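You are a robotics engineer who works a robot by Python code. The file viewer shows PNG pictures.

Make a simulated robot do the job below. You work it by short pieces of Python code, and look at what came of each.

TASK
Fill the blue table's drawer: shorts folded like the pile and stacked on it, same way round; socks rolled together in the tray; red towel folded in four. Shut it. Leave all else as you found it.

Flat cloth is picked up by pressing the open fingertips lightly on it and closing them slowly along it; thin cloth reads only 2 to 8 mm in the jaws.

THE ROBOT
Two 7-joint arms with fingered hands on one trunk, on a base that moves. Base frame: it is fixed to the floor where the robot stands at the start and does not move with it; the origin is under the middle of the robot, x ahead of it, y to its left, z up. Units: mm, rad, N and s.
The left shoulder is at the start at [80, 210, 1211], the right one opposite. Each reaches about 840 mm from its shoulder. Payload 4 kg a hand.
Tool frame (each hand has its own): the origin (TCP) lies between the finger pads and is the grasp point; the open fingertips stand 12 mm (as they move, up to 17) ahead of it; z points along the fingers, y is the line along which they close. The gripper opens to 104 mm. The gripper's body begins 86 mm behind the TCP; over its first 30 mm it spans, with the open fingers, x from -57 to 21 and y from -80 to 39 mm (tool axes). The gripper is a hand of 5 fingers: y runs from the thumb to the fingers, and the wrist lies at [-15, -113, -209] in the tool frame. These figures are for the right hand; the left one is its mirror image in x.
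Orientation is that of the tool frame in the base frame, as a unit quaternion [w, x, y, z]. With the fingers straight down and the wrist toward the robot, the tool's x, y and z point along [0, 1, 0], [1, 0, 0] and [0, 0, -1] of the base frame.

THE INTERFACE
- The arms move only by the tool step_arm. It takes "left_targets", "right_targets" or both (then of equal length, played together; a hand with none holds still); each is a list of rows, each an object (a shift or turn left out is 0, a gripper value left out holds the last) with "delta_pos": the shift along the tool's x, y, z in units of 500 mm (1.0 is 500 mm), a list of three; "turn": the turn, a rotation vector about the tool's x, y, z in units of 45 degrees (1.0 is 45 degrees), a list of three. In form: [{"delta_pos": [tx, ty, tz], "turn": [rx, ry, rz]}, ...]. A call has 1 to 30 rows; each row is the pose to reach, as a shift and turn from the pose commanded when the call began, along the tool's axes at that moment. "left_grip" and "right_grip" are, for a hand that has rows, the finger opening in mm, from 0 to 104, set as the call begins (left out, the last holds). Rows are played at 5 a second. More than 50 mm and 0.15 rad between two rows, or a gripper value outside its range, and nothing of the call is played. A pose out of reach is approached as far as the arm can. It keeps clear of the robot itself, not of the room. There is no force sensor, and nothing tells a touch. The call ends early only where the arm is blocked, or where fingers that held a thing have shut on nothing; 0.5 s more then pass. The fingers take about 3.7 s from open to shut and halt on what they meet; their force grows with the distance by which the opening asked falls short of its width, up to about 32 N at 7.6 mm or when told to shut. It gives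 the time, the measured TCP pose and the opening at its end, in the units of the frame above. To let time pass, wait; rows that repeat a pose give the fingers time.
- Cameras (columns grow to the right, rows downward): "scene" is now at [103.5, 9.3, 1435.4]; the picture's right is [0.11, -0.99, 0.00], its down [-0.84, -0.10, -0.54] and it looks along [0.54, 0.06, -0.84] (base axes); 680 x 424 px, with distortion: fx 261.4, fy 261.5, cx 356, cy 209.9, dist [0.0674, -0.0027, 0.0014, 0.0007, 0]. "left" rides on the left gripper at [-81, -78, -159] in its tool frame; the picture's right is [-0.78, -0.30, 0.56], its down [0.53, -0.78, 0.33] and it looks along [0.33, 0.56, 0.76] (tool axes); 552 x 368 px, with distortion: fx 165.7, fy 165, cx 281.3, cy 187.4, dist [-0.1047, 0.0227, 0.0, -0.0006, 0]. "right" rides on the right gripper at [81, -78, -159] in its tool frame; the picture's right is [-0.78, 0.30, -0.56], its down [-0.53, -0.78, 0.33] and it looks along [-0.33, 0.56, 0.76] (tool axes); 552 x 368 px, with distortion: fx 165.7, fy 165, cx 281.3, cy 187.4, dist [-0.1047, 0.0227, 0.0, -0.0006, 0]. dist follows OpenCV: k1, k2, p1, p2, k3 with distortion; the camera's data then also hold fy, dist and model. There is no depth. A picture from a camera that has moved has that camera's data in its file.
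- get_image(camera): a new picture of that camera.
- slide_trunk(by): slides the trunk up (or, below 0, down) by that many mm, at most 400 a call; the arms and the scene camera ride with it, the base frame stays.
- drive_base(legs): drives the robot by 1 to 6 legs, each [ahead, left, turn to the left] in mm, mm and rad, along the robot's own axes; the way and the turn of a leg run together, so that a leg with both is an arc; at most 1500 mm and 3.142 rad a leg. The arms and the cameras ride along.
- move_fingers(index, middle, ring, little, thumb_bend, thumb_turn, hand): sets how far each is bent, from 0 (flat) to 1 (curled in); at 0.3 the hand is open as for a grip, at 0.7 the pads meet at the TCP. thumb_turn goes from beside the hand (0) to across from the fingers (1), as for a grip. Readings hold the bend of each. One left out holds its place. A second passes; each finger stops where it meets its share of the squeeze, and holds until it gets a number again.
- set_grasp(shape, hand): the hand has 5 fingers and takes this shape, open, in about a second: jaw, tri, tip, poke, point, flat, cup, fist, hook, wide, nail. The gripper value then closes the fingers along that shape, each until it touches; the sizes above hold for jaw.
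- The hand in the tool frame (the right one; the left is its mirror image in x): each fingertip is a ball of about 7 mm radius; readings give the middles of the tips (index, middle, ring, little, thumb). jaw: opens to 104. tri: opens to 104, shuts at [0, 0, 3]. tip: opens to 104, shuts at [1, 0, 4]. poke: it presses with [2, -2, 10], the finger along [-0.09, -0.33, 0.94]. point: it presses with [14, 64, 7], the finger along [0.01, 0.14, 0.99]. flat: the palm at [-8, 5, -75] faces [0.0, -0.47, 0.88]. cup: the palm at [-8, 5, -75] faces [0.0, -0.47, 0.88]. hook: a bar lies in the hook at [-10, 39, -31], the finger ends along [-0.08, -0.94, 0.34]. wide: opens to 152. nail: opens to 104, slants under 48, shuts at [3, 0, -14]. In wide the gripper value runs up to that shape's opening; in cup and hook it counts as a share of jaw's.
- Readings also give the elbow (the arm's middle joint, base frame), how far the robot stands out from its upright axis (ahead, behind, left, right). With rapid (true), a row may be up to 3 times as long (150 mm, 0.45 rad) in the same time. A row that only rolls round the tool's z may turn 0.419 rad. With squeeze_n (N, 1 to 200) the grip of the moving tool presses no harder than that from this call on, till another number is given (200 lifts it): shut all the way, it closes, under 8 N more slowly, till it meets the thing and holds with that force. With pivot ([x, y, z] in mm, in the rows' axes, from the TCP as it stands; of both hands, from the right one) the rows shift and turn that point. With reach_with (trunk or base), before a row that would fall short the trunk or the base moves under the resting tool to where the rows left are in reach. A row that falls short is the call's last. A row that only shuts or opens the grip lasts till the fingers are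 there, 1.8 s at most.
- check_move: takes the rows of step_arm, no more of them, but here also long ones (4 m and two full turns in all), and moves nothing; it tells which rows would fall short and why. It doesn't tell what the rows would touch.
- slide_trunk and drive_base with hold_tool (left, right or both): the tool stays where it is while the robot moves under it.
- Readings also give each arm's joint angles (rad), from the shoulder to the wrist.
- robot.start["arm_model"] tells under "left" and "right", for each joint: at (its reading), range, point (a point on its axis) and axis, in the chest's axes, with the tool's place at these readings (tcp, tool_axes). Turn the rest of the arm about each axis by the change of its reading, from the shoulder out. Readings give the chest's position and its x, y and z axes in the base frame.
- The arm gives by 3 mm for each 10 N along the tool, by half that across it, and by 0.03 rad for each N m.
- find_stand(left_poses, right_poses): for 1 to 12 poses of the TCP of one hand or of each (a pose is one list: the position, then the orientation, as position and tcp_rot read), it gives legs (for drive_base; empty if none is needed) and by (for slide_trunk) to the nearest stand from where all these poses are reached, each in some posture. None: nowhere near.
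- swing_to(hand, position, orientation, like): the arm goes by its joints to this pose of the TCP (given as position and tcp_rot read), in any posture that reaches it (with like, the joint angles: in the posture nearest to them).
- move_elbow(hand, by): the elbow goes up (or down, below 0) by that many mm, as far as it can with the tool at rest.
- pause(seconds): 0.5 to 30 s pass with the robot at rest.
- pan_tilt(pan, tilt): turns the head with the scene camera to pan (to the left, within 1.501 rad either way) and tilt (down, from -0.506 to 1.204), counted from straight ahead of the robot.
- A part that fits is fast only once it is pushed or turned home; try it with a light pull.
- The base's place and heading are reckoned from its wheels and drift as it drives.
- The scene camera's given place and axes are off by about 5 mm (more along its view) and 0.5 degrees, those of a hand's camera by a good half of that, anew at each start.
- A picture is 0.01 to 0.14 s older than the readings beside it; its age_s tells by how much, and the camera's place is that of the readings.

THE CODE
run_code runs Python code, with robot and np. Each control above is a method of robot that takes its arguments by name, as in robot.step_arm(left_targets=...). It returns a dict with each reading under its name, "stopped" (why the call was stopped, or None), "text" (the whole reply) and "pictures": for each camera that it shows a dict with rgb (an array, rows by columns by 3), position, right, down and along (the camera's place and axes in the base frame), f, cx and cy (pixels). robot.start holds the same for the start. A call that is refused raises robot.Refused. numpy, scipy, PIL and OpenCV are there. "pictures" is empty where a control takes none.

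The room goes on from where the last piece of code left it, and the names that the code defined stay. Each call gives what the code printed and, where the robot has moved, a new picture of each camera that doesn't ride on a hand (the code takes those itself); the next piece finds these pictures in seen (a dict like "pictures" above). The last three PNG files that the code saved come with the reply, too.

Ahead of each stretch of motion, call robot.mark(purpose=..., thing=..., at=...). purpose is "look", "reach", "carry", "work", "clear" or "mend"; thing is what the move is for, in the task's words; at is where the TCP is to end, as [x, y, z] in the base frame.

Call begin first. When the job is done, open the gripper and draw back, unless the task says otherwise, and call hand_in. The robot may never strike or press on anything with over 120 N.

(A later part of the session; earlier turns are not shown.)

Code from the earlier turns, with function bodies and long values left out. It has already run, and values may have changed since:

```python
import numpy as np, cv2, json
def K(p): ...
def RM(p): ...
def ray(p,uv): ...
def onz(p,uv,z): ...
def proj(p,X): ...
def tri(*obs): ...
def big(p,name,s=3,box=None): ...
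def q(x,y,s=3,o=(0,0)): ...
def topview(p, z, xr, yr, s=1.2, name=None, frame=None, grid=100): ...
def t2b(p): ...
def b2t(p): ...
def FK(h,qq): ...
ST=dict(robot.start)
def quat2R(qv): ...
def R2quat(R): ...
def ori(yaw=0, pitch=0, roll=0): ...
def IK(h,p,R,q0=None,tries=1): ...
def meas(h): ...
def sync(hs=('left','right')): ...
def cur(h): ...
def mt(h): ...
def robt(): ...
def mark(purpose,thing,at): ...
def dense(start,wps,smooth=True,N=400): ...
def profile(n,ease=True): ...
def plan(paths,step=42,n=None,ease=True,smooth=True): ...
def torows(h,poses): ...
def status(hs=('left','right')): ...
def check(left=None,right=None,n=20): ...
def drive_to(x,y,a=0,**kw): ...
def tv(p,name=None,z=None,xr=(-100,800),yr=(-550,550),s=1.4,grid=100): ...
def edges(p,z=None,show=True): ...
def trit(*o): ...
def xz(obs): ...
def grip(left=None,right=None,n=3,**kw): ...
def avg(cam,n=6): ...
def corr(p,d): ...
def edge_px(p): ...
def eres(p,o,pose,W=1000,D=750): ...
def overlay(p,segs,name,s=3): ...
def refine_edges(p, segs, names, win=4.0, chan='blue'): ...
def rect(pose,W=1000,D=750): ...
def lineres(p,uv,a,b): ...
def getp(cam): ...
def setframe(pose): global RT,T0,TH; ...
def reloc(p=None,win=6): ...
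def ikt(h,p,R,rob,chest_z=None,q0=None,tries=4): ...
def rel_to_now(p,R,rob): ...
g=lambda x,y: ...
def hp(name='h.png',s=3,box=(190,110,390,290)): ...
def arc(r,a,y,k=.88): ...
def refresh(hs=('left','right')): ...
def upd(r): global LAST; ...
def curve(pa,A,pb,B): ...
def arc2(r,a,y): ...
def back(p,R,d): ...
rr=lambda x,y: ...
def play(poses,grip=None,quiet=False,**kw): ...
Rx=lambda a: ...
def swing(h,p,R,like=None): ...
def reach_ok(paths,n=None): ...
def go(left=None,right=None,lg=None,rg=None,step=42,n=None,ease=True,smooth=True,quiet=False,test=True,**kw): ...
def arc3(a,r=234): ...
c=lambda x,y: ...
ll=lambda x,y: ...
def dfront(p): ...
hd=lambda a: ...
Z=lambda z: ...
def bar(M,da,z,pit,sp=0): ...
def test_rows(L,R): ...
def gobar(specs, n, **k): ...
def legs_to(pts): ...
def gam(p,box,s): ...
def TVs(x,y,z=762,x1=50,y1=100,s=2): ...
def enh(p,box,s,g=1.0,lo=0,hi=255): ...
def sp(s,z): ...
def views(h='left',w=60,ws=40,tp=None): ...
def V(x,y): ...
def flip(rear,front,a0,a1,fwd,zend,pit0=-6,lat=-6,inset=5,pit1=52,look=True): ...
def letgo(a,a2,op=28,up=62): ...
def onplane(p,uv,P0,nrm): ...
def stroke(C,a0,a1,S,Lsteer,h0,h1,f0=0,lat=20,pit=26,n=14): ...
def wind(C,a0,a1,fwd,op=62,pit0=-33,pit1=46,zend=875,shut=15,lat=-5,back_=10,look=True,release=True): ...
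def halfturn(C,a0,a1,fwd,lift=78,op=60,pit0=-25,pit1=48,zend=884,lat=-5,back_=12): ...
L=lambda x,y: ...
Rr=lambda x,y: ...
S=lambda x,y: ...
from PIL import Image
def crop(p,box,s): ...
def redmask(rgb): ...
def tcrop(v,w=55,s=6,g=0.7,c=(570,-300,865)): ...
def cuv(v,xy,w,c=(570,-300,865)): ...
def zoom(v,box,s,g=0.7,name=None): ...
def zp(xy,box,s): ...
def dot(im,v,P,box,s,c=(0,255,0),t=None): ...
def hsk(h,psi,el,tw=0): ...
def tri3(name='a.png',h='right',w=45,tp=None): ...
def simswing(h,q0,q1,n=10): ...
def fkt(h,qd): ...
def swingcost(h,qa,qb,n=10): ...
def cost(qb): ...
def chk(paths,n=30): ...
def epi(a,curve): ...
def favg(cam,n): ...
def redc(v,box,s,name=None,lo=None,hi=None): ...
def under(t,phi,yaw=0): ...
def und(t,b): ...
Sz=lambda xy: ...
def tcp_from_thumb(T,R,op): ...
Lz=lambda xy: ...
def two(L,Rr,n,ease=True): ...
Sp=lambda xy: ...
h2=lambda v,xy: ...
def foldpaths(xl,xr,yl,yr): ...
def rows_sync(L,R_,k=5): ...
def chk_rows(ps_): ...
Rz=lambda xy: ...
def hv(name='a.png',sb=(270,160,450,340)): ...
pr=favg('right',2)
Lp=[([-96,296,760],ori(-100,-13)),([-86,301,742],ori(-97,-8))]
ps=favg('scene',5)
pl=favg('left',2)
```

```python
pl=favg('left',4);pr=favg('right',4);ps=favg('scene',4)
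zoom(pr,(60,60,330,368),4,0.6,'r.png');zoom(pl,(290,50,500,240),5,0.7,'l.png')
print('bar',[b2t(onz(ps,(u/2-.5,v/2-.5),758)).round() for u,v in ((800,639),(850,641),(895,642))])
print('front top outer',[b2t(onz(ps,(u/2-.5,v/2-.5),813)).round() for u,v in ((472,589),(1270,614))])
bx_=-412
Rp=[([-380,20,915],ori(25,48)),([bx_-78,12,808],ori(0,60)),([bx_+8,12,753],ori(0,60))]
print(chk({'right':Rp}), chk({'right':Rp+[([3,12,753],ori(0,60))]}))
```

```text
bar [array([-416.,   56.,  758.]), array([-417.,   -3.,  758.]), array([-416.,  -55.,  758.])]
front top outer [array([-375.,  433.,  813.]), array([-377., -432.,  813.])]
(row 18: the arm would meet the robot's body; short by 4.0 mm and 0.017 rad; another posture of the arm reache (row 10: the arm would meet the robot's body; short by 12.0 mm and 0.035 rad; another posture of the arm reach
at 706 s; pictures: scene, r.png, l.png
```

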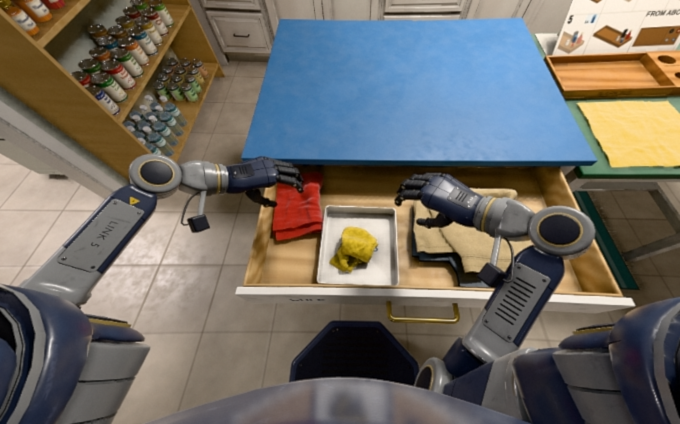

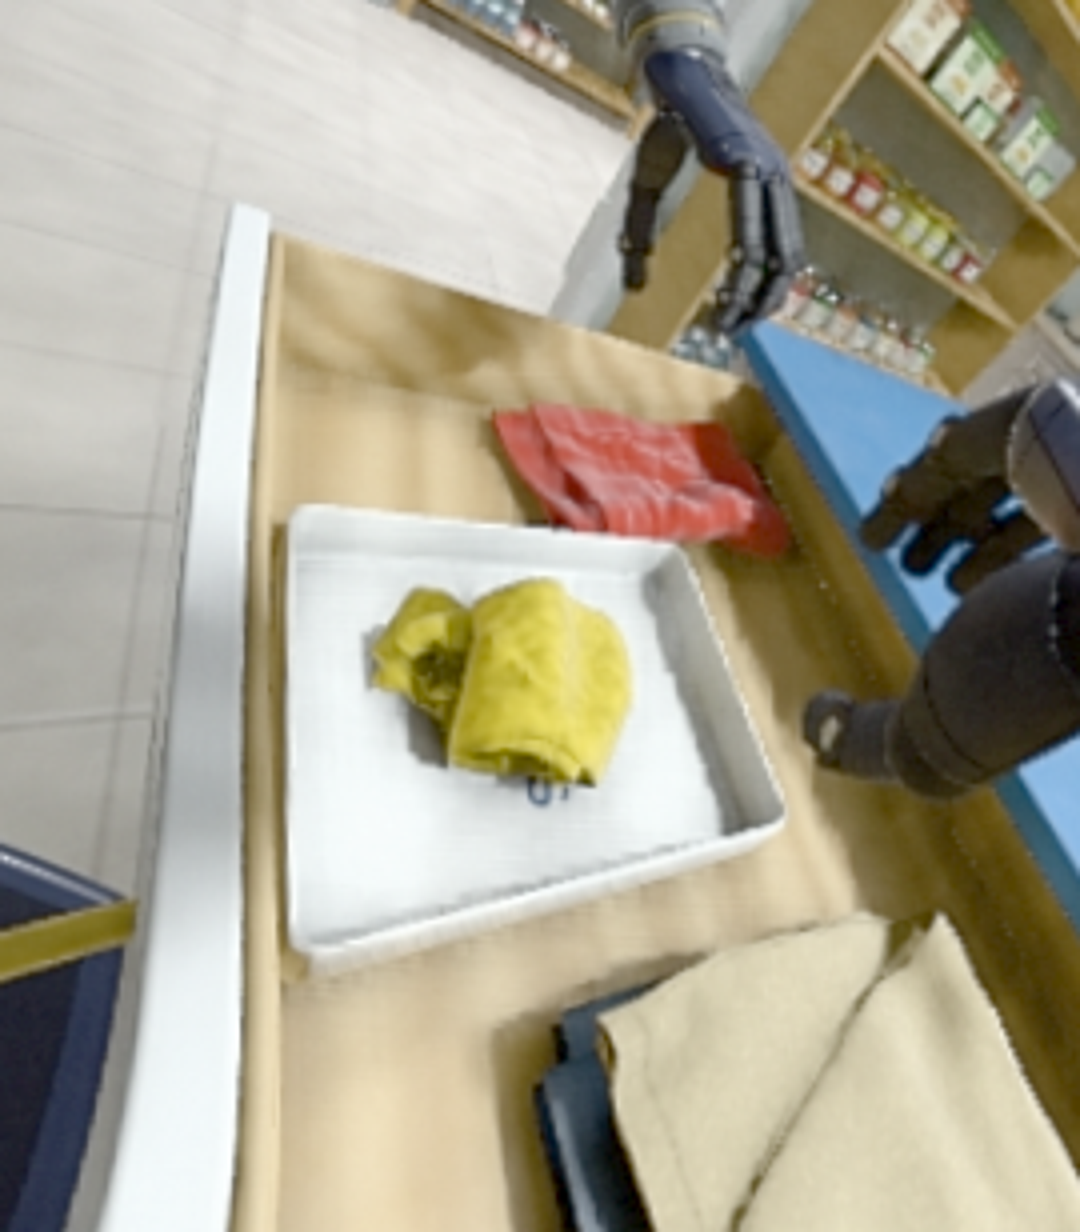

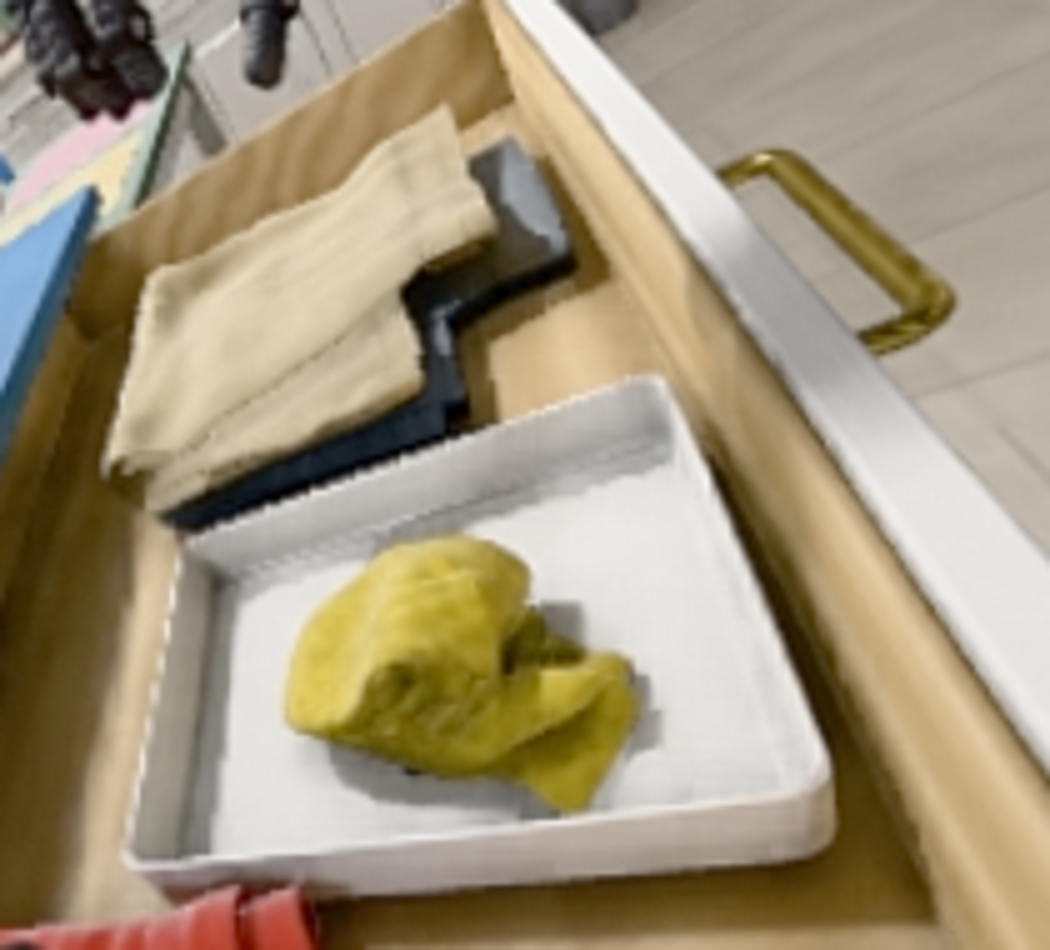

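```python
bx_=-414
cands={}
for nm,v in (('a',[([-290,-90,940],ori(30,38)),([-420,-70,885],ori(10,52))]),
             ('b',[([-260,-120,950],ori(25,35)),([-400,-110,900],ori(10,48))]),
             ('c',[([-330,-30,925],ori(20,30)),([-440,-20,870],ori(5,45))]),
             ('d',[([-280,-40,930],ori(10,35)),([-420,-20,880],ori(0,50))])):
    for yh in (12,-20):
        Rp=v+[([bx_-62,yh,805],ori(0,60)),([bx_+8,yh,753],ori(0,60))];cands[nm,yh]=Rp
        print(nm,yh,chk({'right':Rp}),'|',chk({'right':Rp+[([3,yh,753],ori(0,60))]}))
```

```text
a 12 (row 22: the arm would meet the robot's body; short by 8.0 mm and 0.017 rad; another posture of the arm reache | (row 13: the arm would meet the robot's body; short by 21.0 mm and 0.035 rad; another posture of the arm reach
a -20 (row 23: the arm would meet the robot's body; short by 16.0 mm and 0.035 rad; another posture of the arm reach | (row 13: the arm would meet the robot's body; short by 17.0 mm and 0.035 rad; another posture of the arm reach
b 12 (row 23: the arm would meet the robot's body; short by 7.0 mm and 0.0 rad; another posture of the arm reaches  | (row 14: the arm would meet the robot's body; short by 10.0 mm and 0.017 rad; another posture of the arm reach
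b -20 (row 24: the arm would meet the robot's body; short by 14.0 mm and 0.017 rad; another posture of the arm reach | (row 15: the arm would meet the robot's body; short by 36.0 mm and 0.07 rad; another posture of the arm reache
c 12 (row 22: the arm would meet the robot's body; short by 17.0 mm and 0.052 rad; another posture of the arm reach | (row 12: the arm would meet the robot's body; short by 7.0 mm and 0.017 rad; another posture of the arm reache
c -20 (row 22: the arm would meet the robot's body; short by 6.0 mm and 0.017 rad; another posture of the arm reache | (row 12: the arm would meet the robot's body; short by 6.0 mm and 0.017 rad; another posture of the arm reache
d 12 (row 23: the arm would meet the robot's body; short by 10.0 mm and 0.017 rad; another posture of the arm reach | (row 14: the arm would meet the robot's body; short by 20.0 mm and 0.035 rad; another posture of the arm reach
d -20 (row 24: the arm would meet the robot's body; short by 19.0 mm and 0.035 rad; another posture of the arm reach | (row 14: the arm would meet the robot's body; short by 10.0 mm and 0.017 rad; another posture of the arm reach
at 706 s; pictures: scene
```

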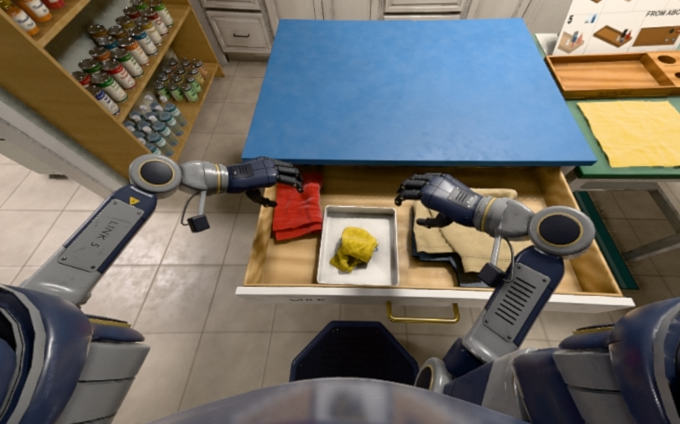

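```python
for nm,v in (('a',[([-300,0,925],ori(20,45)),([-405,-5,885],ori(0,56))]),
             ('b',[([-280,-60,935],ori(20,42)),([-400,-30,890],ori(0,56))])):
    for yh in (8,-10):
        Rp=v+[([bx_-22,yh,820],ori(0,60)),([bx_-18,yh,770],ori(0,60)),([bx_+8,yh,753],ori(0,60))];cands[nm,yh]=Rp
        print(nm,yh,chk({'right':Rp}),'|',chk({'right':Rp+[([3,yh,753],ori(0,60))]}))
```

```text
a 8 OK | (row 29: joint 1 at its end (1 is at the shoulder); short by 7.0 mm and 0.0 rad; another posture of the arm re
a -10 OK | (row 29: joint 1, 7 at its end (1 is at the shoulder); short by 8.0 mm and 0.0 rad; another posture of the arm
b 8 OK | (row 29: joint 1 at its end (1 is at the shoulder); short by 5.0 mm and 0.0 rad; another posture of the arm re
b -10 OK | (row 29: joint 1 at its end (1 is at the shoulder); short by 8.0 mm and 0.0 rad; another posture of the arm re
at 706 s; pictures: scene
```

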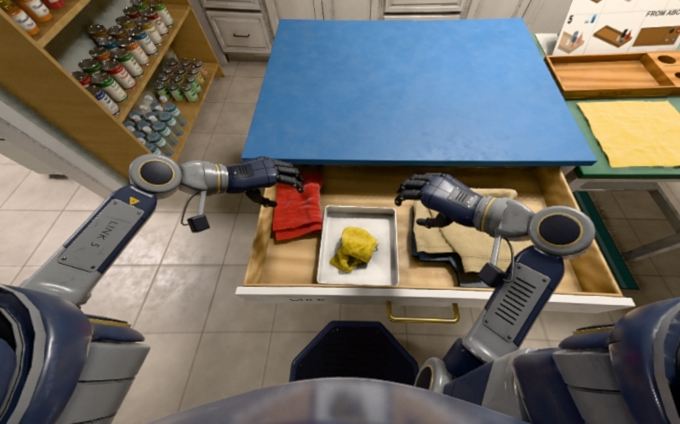

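```python
mark('reach','drawer handle',[bx_+8,8,753])
Rp=[([-300,0,925],ori(20,45)),([-405,-3,885],ori(0,56)),([bx_-22,8,820],ori(0,60)),([bx_-18,8,770],ori(0,60))]
go(right=Rp,rg=42,step=36)
pr=favg('right',2);im=np.array(zoom(pr,(0,0,552,368),2,0.7))
for y in (-60,0,60): dot(im,pr,[bx_,y,758],(0,0),2)
Image.fromarray(im).save('r.png')
pl=favg('left',2);im=np.array(zoom(pl,(400,40,520,160),7,0.7))
for y in (-60,0,60): dot(im,pl,[bx_,y,758],(400,40),7)
Image.fromarray(im).save('l.png')
```

```text
right at [-432.4    8.4  769.6] err [-0.4  0.4 -0.4] ang 0.2 open 41.0 elbow [-595.  164. 1011.] q [  70.  -45.   27.   72.  104. -111. -146.]
at 709 s; pictures: scene, r.png, l.png
```

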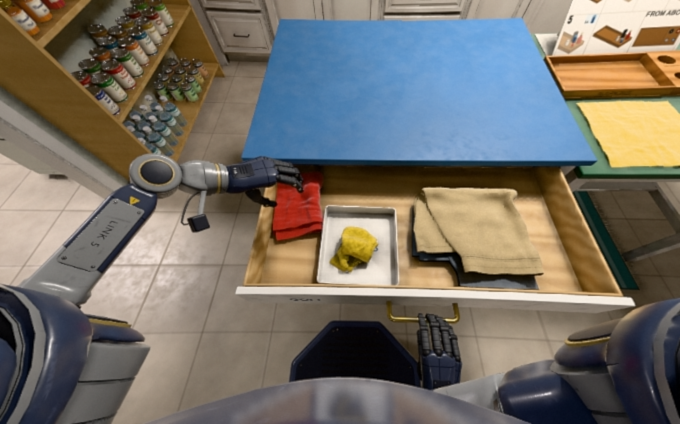

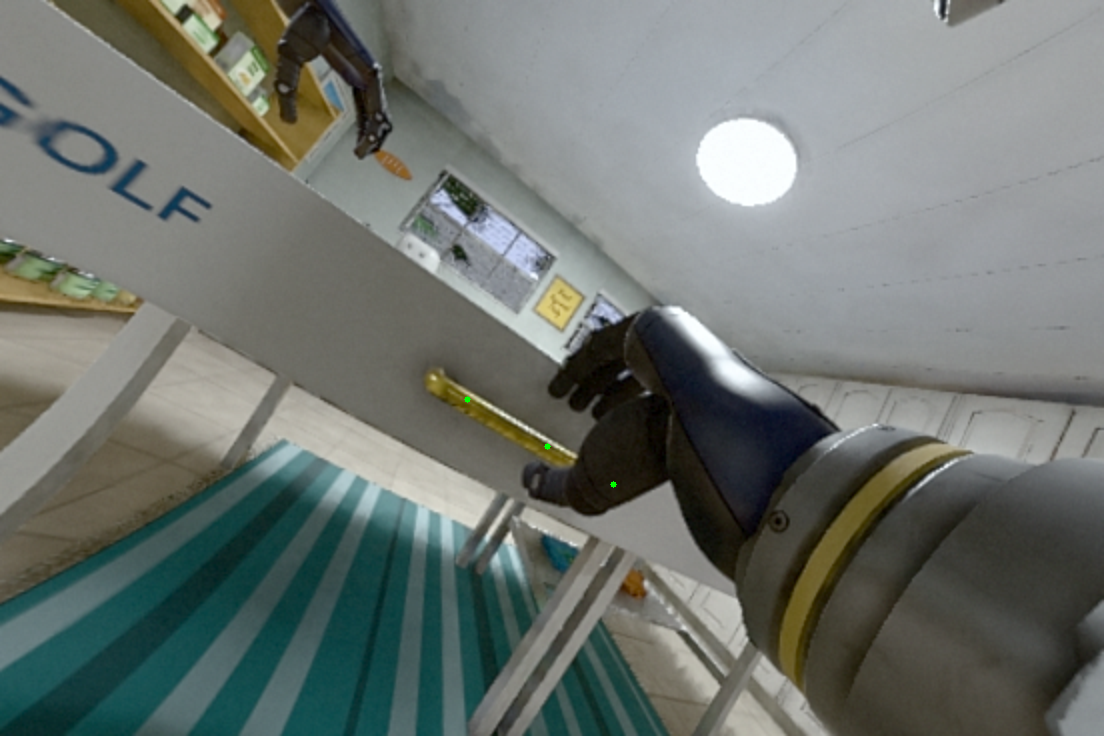

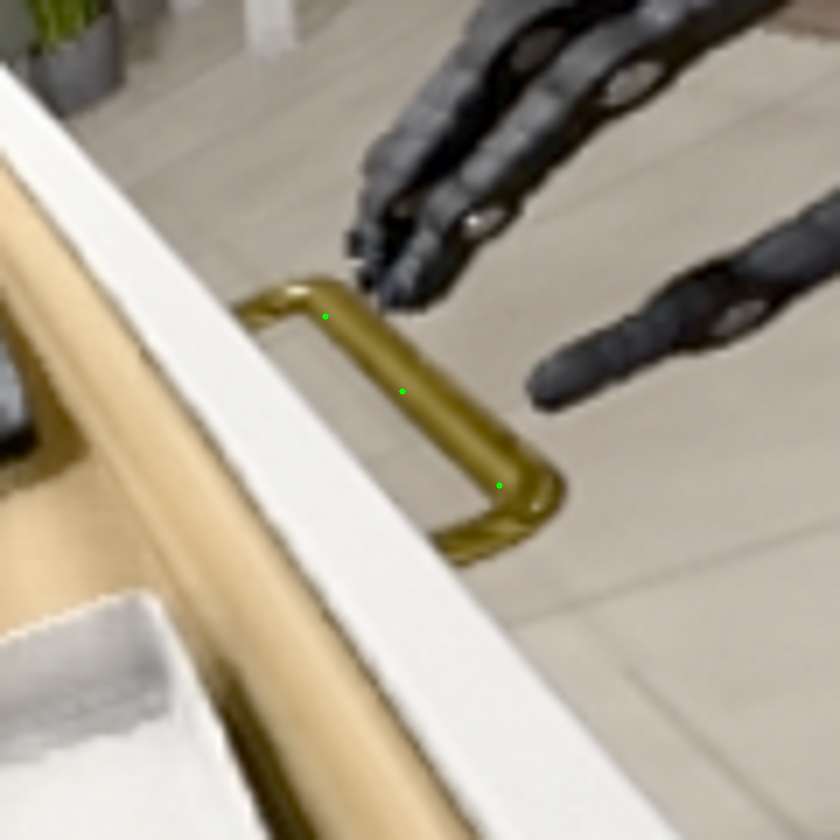

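```python
bx_=-418
for pt in (60,50,45,70):
    for yh in (8,-20,25):
        print(pt,yh,chk({'right':[([bx_+8,8,753],ori(0,60)),([-200,8,753],ori(0,(60+pt)/2)),([5,8,753],ori(yh,pt))]}))
```

```text
60 8 (row 28: joint 1 at its end (1 is at the shoulder); short by 15.0 mm and 0.017 rad; another posture of the arm
60 -20 (row 26: joint 1, 7 at its end (1 is at the shoulder); short by 12.0 mm and 0.017 rad; another posture of the 
60 25 OK
50 8 (row 29: joint 1 at its end (1 is at the shoulder); short by 15.0 mm and 0.017 rad; another posture of the arm
50 -20 (row 27: joint 1, 7 at its end (1 is at the shoulder); short by 6.0 mm and 0.017 rad; another posture of the a
50 25 (row 27: joint 1 at its end (1 is at the shoulder); short by 9.0 mm and 0.017 rad; another posture of the arm 
45 8 (row 29: joint 1 at its end (1 is at the shoulder); short by 12.0 mm and 0.017 rad; another posture of the arm
45 -20 (row 28: joint 1, 7 at its end (1 is at the shoulder); short by 12.0 mm and 0.017 rad; another posture of the 
45 25 OK
70 8 (row 26: joint 1 at its end (1 is at the shoulder); short by 11.0 mm and 0.017 rad; another posture of the arm
70 -20 (row 24: joint 1, 7 at its end (1 is at the shoulder); short by 6.0 mm and 0.017 rad; another posture of the a
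70 25 (row 25: joint 1 at its end (1 is at the shoulder); short by 10.0 mm and 0.017 rad; another posture of the arm
at 709 s; pictures: scene
```

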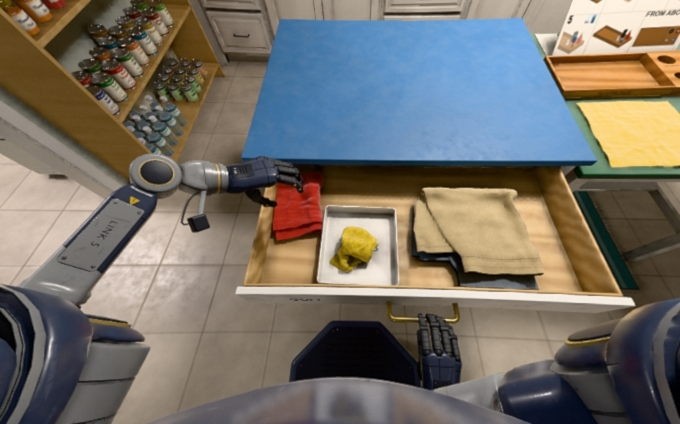

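```python
for yb in (8,-15,30):
    for yh in (0,8,14):
        print(yb,yh,[chk({'right':[([bx_+8,yb,753],ori(yh,60)),([6,yb,753],ori(yh,60))]},n)[:40] for n in (30,22)])
```

```text
8 0 ['(row 28: joint 1, 7 at its end (1 is at ', '(row 21: joint 1, 7 at its end (1 is at ']
8 8 ['(row 27: joint 1 at its end (1 is at the', '(row 20: joint 1 at its end (1 is at the']
8 14 ['(row 27: joint 1 at its end (1 is at the', '(row 20: joint 1 at its end (1 is at the']
-15 0 ['(row 28: joint 1 at its end (1 is at the', '(row 21: joint 1 at its end (1 is at the']
-15 8 ['(row 27: joint 1 at its end (1 is at the', '(row 20: joint 1 at its end (1 is at the']
-15 14 ['OK', 'OK']
30 0 ['(row 28: joint 1, 7 at its end (1 is at ', '(row 21: joint 1, 7 at its end (1 is at ']
30 8 ['(row 28: joint 1 at its end (1 is at the', '(row 20: joint 1 at its end (1 is at the']
30 14 ['(row 27: joint 1 at its end (1 is at the', '(row 20: joint 1 at its end (1 is at the']
at 709 s; pictures: scene
```

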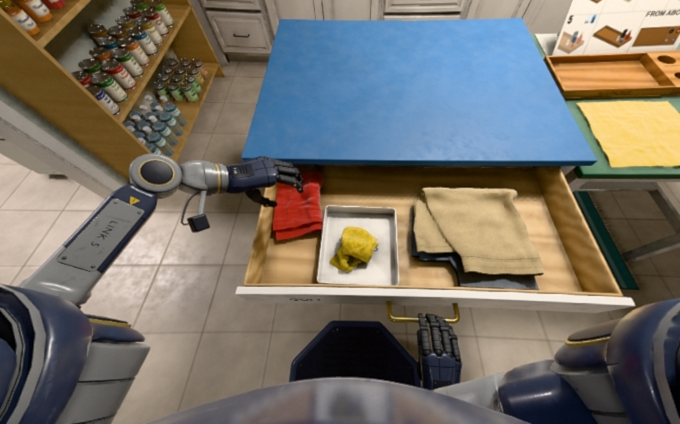

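```python
RH=ori(14,60)
go(right=[([bx_-4,-10,760],ori(10,60)),([bx_+8,-15,753],RH)],step=18)
grip(right=0,n=5)
mark('work','drawer',[-12,-15,753])
print(chk({'right':[([6,-15,753],RH)]}))
go(right=[([-270,-15,753],RH)],n=8)
ps=favg('scene',2);big(ps,'a.png',2);pl=favg('left',2);zoom(pl,(0,0,552,368),2,0.7,'l.png')
print(chk({'right':[([6,-15,753],RH)]}))
```

```text
right at [-410.3  -14.3  753.1] err [-0.3  0.7  0.1] ang 0.1 open 41.0 elbow [-611.  119.  977.] q [  61.  -35.   26.   70.   99. -111. -141.]
right at [-407.6  -15.   749.6] err [ 2.4  0.  -3.4] ang 0.4 open 0.2 elbow [-610.  118.  975.] q [  61.  -35.   25.   70.   99. -110. -141.]
OK
right at [-271.6  -13.5  748.2] err [-1.6  1.5 -4.8] ang 0.4 open 4.0 elbow [-594.  108.  965.] q [  67.  -31.   -2.   73.  102.  -87. -139.]
OK
at 717 s; pictures: scene, a.png, l.png
```

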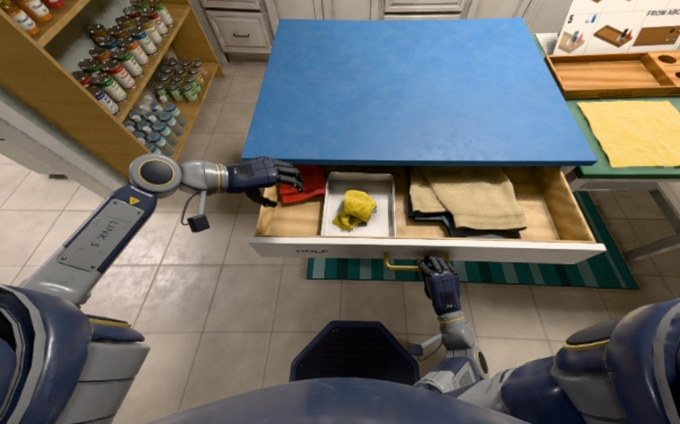

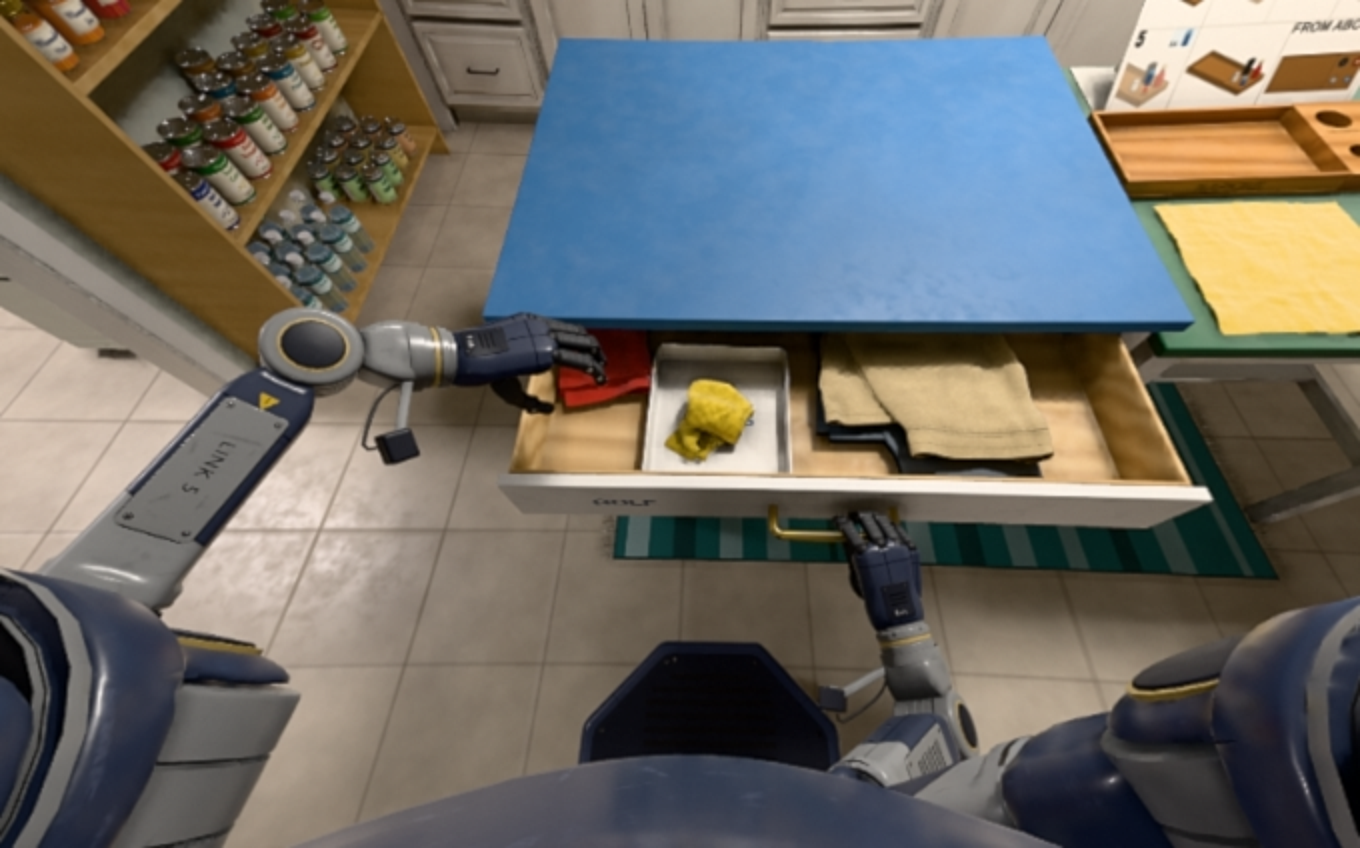

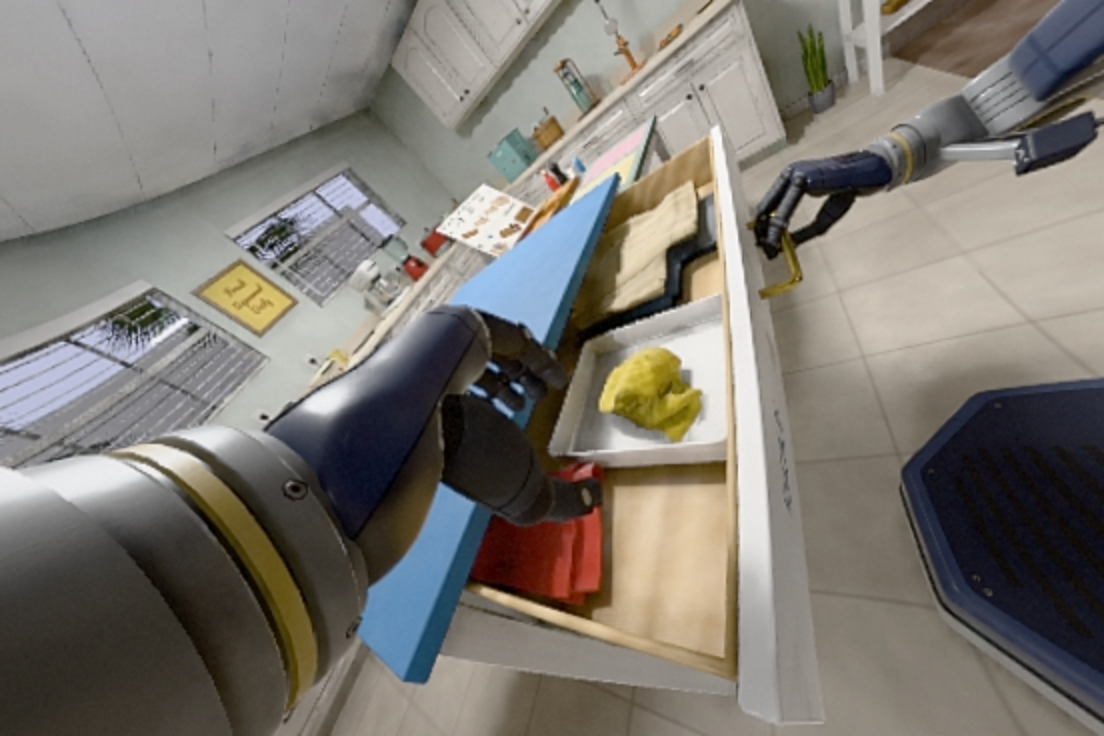

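```python
f=[b2t(onz(ps,(u/2-.5,v/2-.5),813)).round(1) for u,v in ((499,487),(1212,502))];print(f,ST['right_fingertips'])
fx=np.mean([a[0] for a in f]);off=fx-mt('right')[0];print('off',off)
go(right=[([min(15-off-14,-12),-15,752],RH)],n=12)
ps=favg('scene',3);pl=favg('left',3);pr=favg('right',3)
zoom(ps,(220,130,620,230),4,0.6,'a.png');zoom(pl,(140,60,400,368),4,0.6,'l.png');zoom(pr,(0,0,552,368),2,0.6,'r.png')
```

```text
[array([-251.9,  431.3,  813. ]), array([-252.4, -432.7,  813. ])] [[7.0, 3.5, 2.4], [-11.7, -2.9, 0.2], [-28.3, -0.1, -0.2], [-41.7, 1.0, -13.2], [1.7, -4.6, -0.5]]
off 19.41756539814972
right at [-22.2 -15.2 744.6] err [-3.8 -0.2 -7.4] ang 0.2 open 1.2 elbow [-505.  -79.  912.] q [  36.    9.  -38.   46.  164.  -46. -162.]
at 720 s; pictures: scene, a.png, l.png, r.png
```

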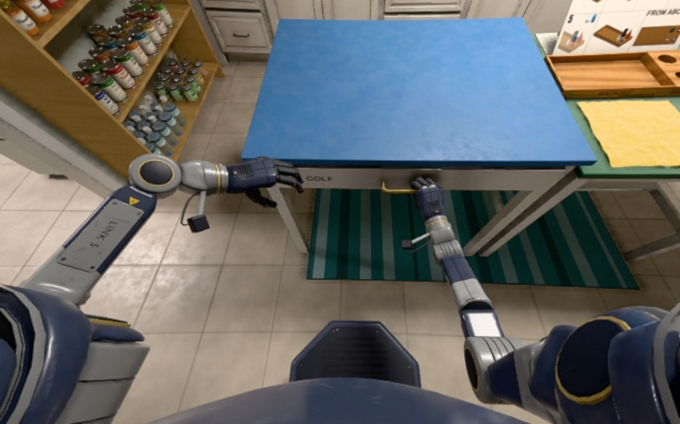

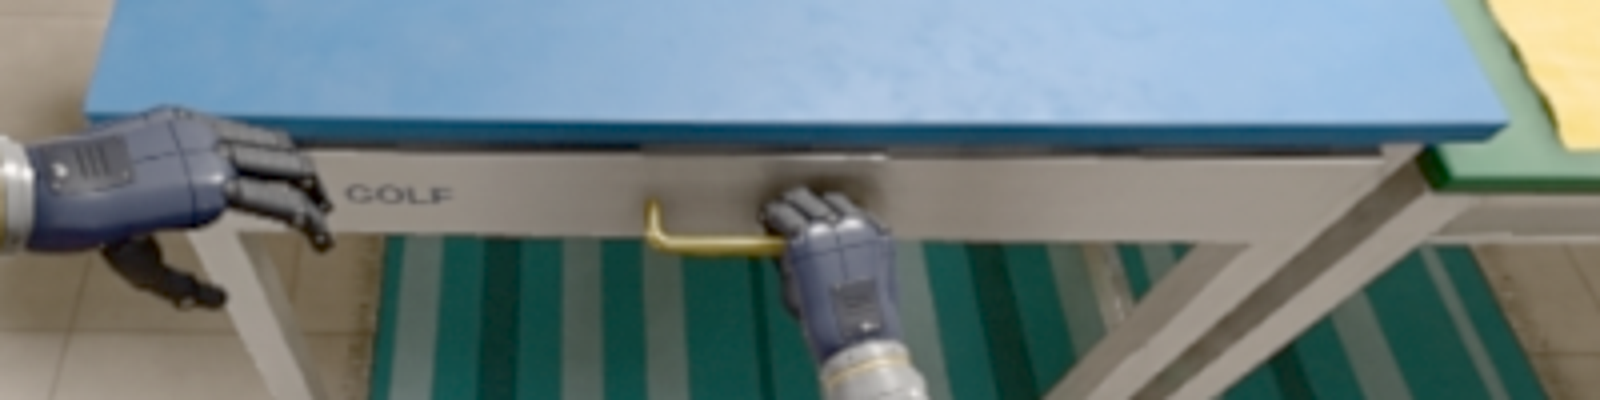

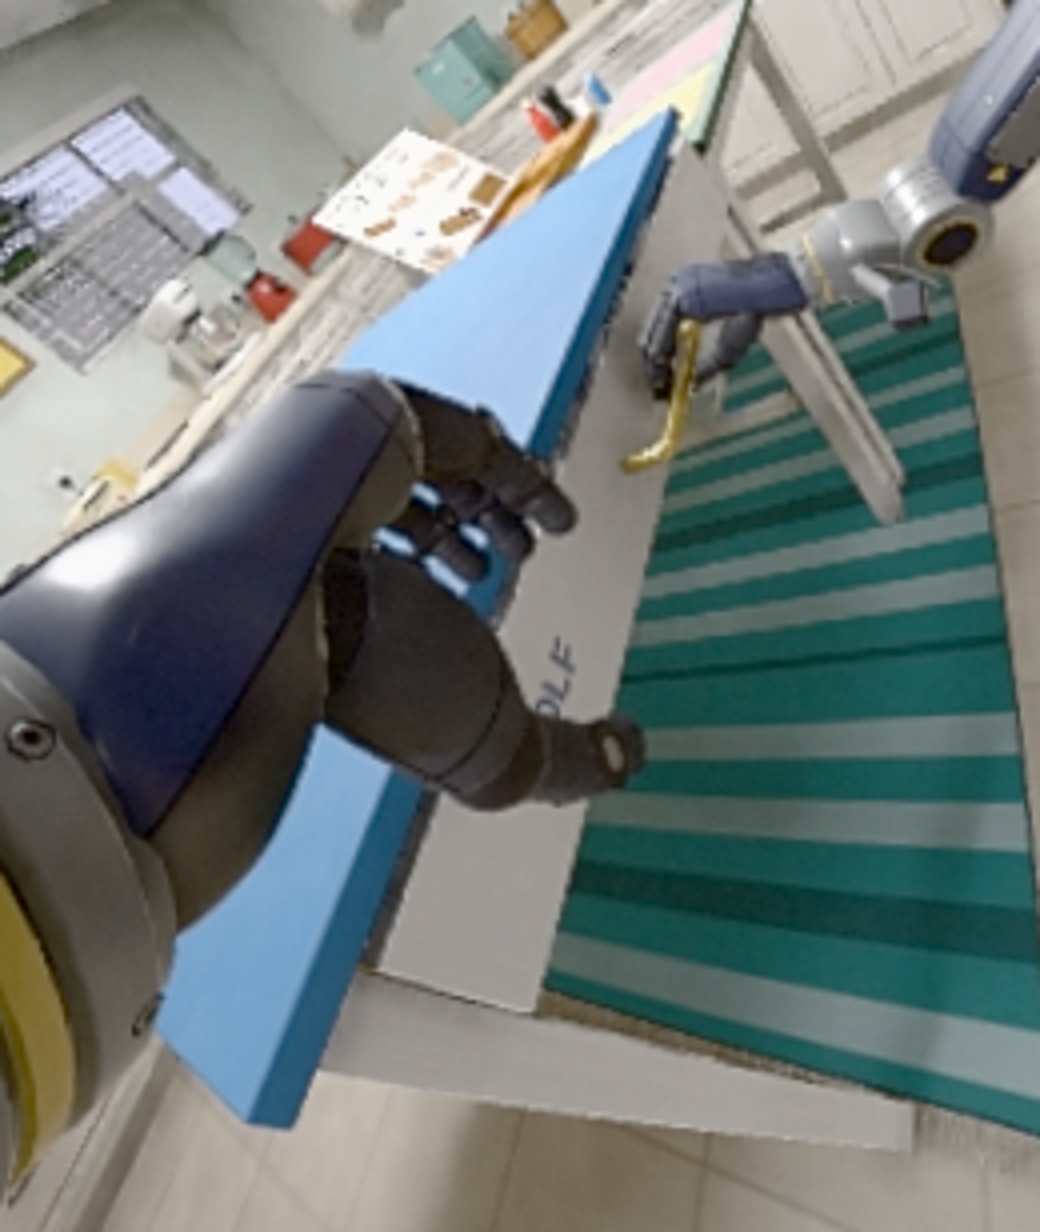

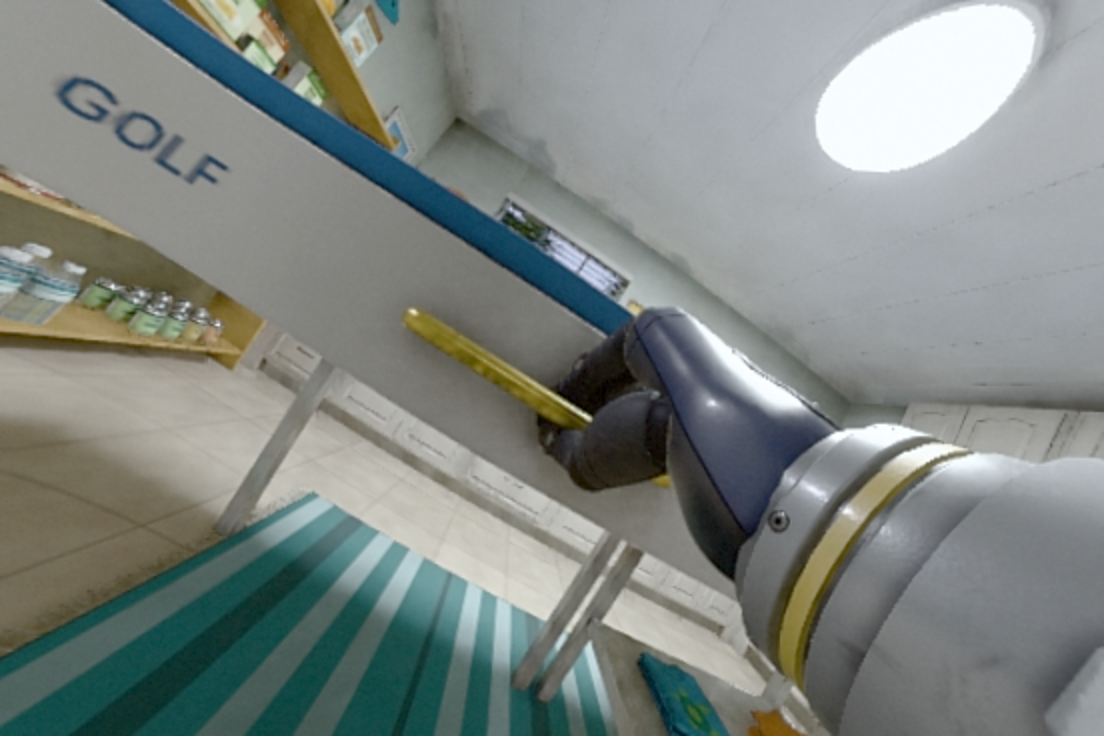

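```python
def front():
    ps=favg('scene',4);pl=favg('left',3)
    W=Image.new('RGB',(1600,900));W.paste(zoom(ps,(220,130,620,230),4,0.6),(0,0));W.paste(zoom(pl,(200,270,325,368),5,0.6),(0,405));W.paste(zoom(pl,(270,100,370,200),5,0.6),(700,400));return W,ps,pl
go(right=[([-4,-15,746],RH)],n=4)
W,ps,pl=front();W.save('a.png')
```

```text
right at [ -7.5 -15.1 743.5] err [-3.5 -0.1 -2.5] ang 0.2 open 1.0 elbow [-487.  -79.  914.] q [  27.   12.  -30.   42.  165.  -47. -162.]
at 721 s; pictures: scene, a.png
```

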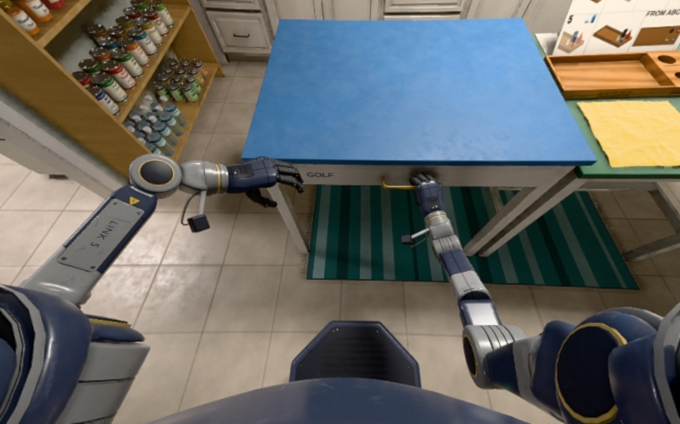

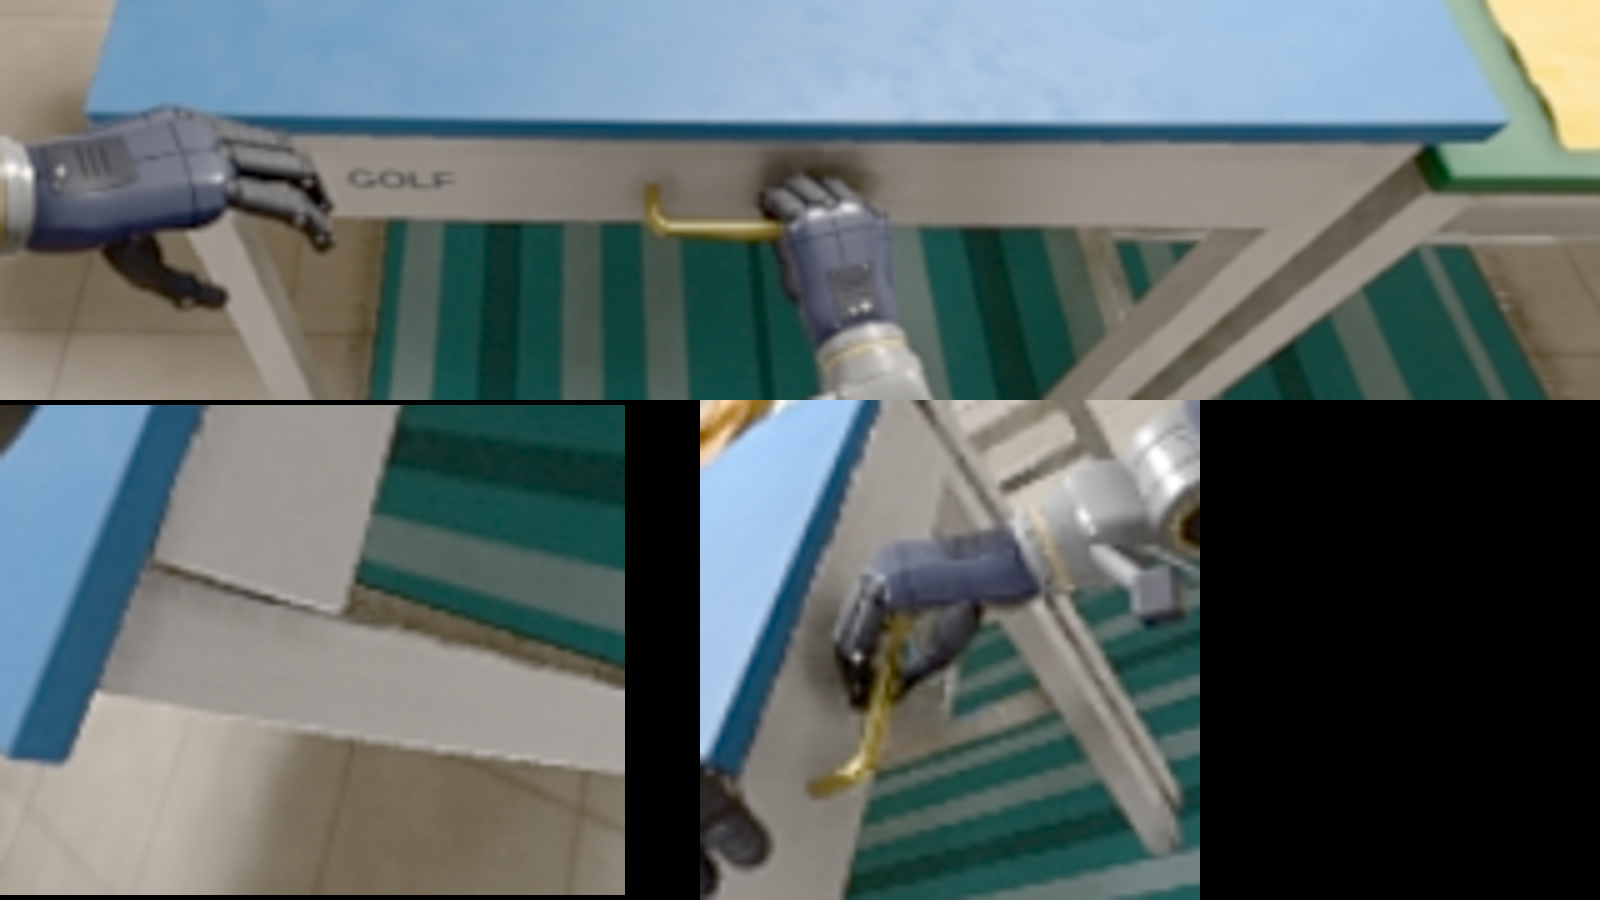

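```python
import inspect
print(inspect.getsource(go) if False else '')
status()
print(cur('right'), mt('right'))
W,ps,pl=front();W.save('a.png')
```

```text
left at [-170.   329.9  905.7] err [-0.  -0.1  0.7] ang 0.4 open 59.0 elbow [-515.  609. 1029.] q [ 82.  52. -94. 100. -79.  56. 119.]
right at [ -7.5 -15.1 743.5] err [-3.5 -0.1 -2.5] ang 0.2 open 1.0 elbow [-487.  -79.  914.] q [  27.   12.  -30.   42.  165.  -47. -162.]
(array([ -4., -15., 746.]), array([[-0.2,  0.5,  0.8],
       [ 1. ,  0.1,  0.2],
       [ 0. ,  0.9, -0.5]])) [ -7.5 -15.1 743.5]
at 721 s; pictures: a.png
```

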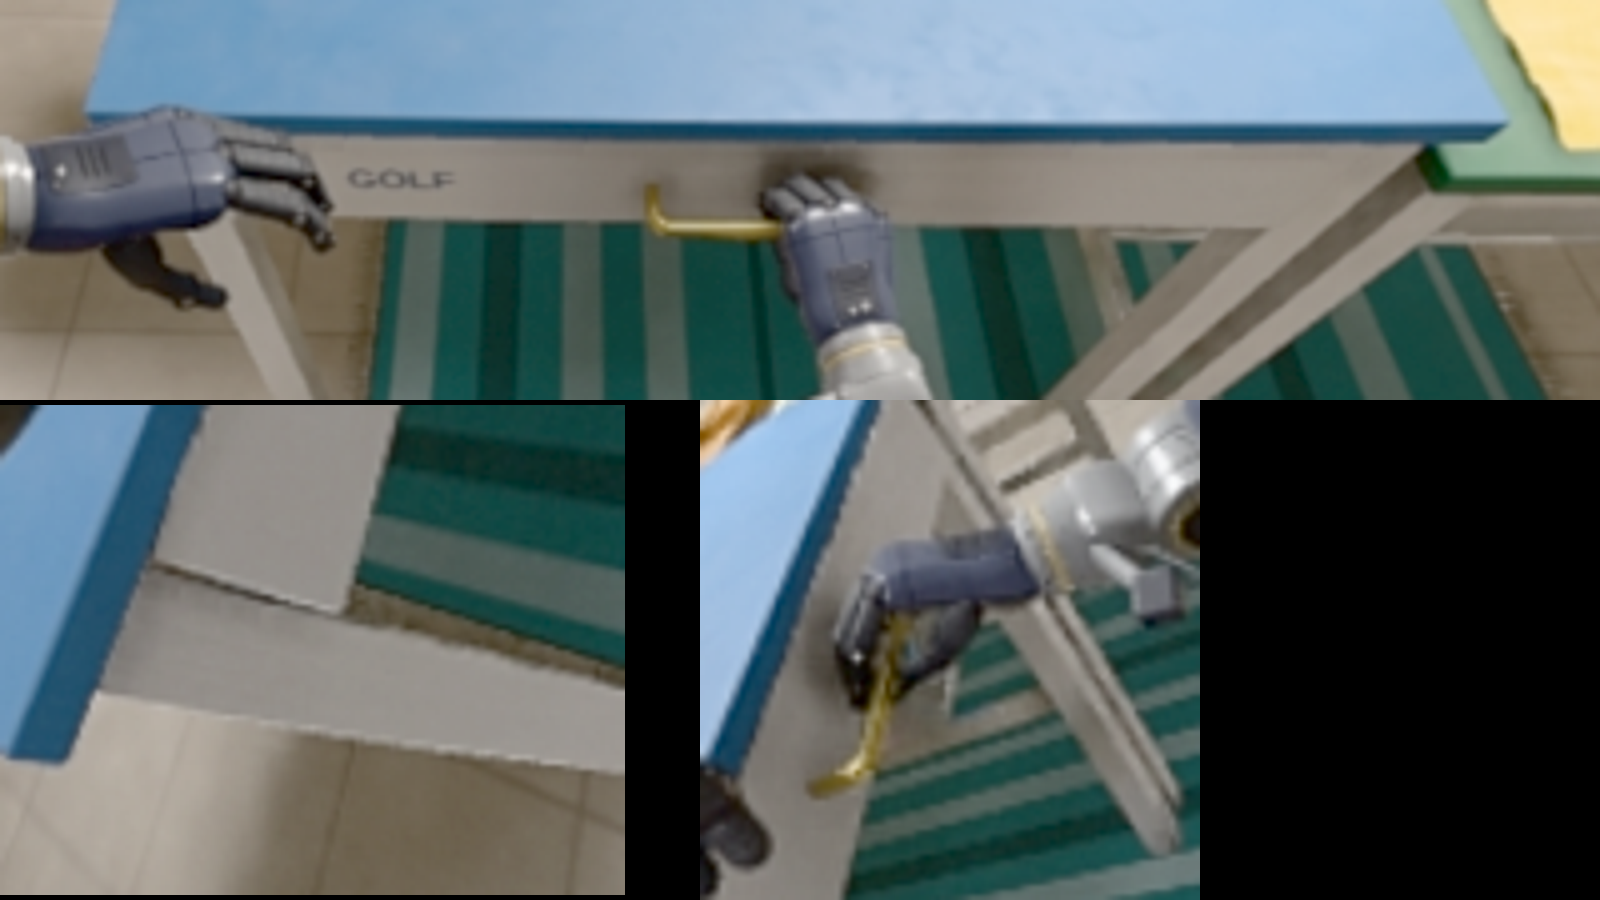

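```python
ps0,pl0=ps,pl
mark('work','drawer',(3,-15,746))
go(right=[((3,-15,746),RH)],n=3)
status()
W,ps,pl=front();W.save('a.png')
```

```text
right at [ -1.2 -15.1 743.3] err [-4.2 -0.1 -2.7] ang 0.2 open 1.0 elbow [-480.  -74.  915.] q [  21.   13.  -21.   40.  162.  -47. -161.]
left at [-169.9  329.7  905.8] err [ 0.1 -0.3  0.8] ang 0.4 open 59.0 elbow [-515.  609. 1029.] q [ 82.  52. -94. 100. -79.  56. 119.]
right at [ -1.2 -15.1 743.3] err [-4.2 -0.1 -2.7] ang 0.2 open 1.0 elbow [-480.  -74.  915.] q [  21.   13.  -21.   40.  162.  -47. -161.]
at 722 s; pictures: scene, a.png
```

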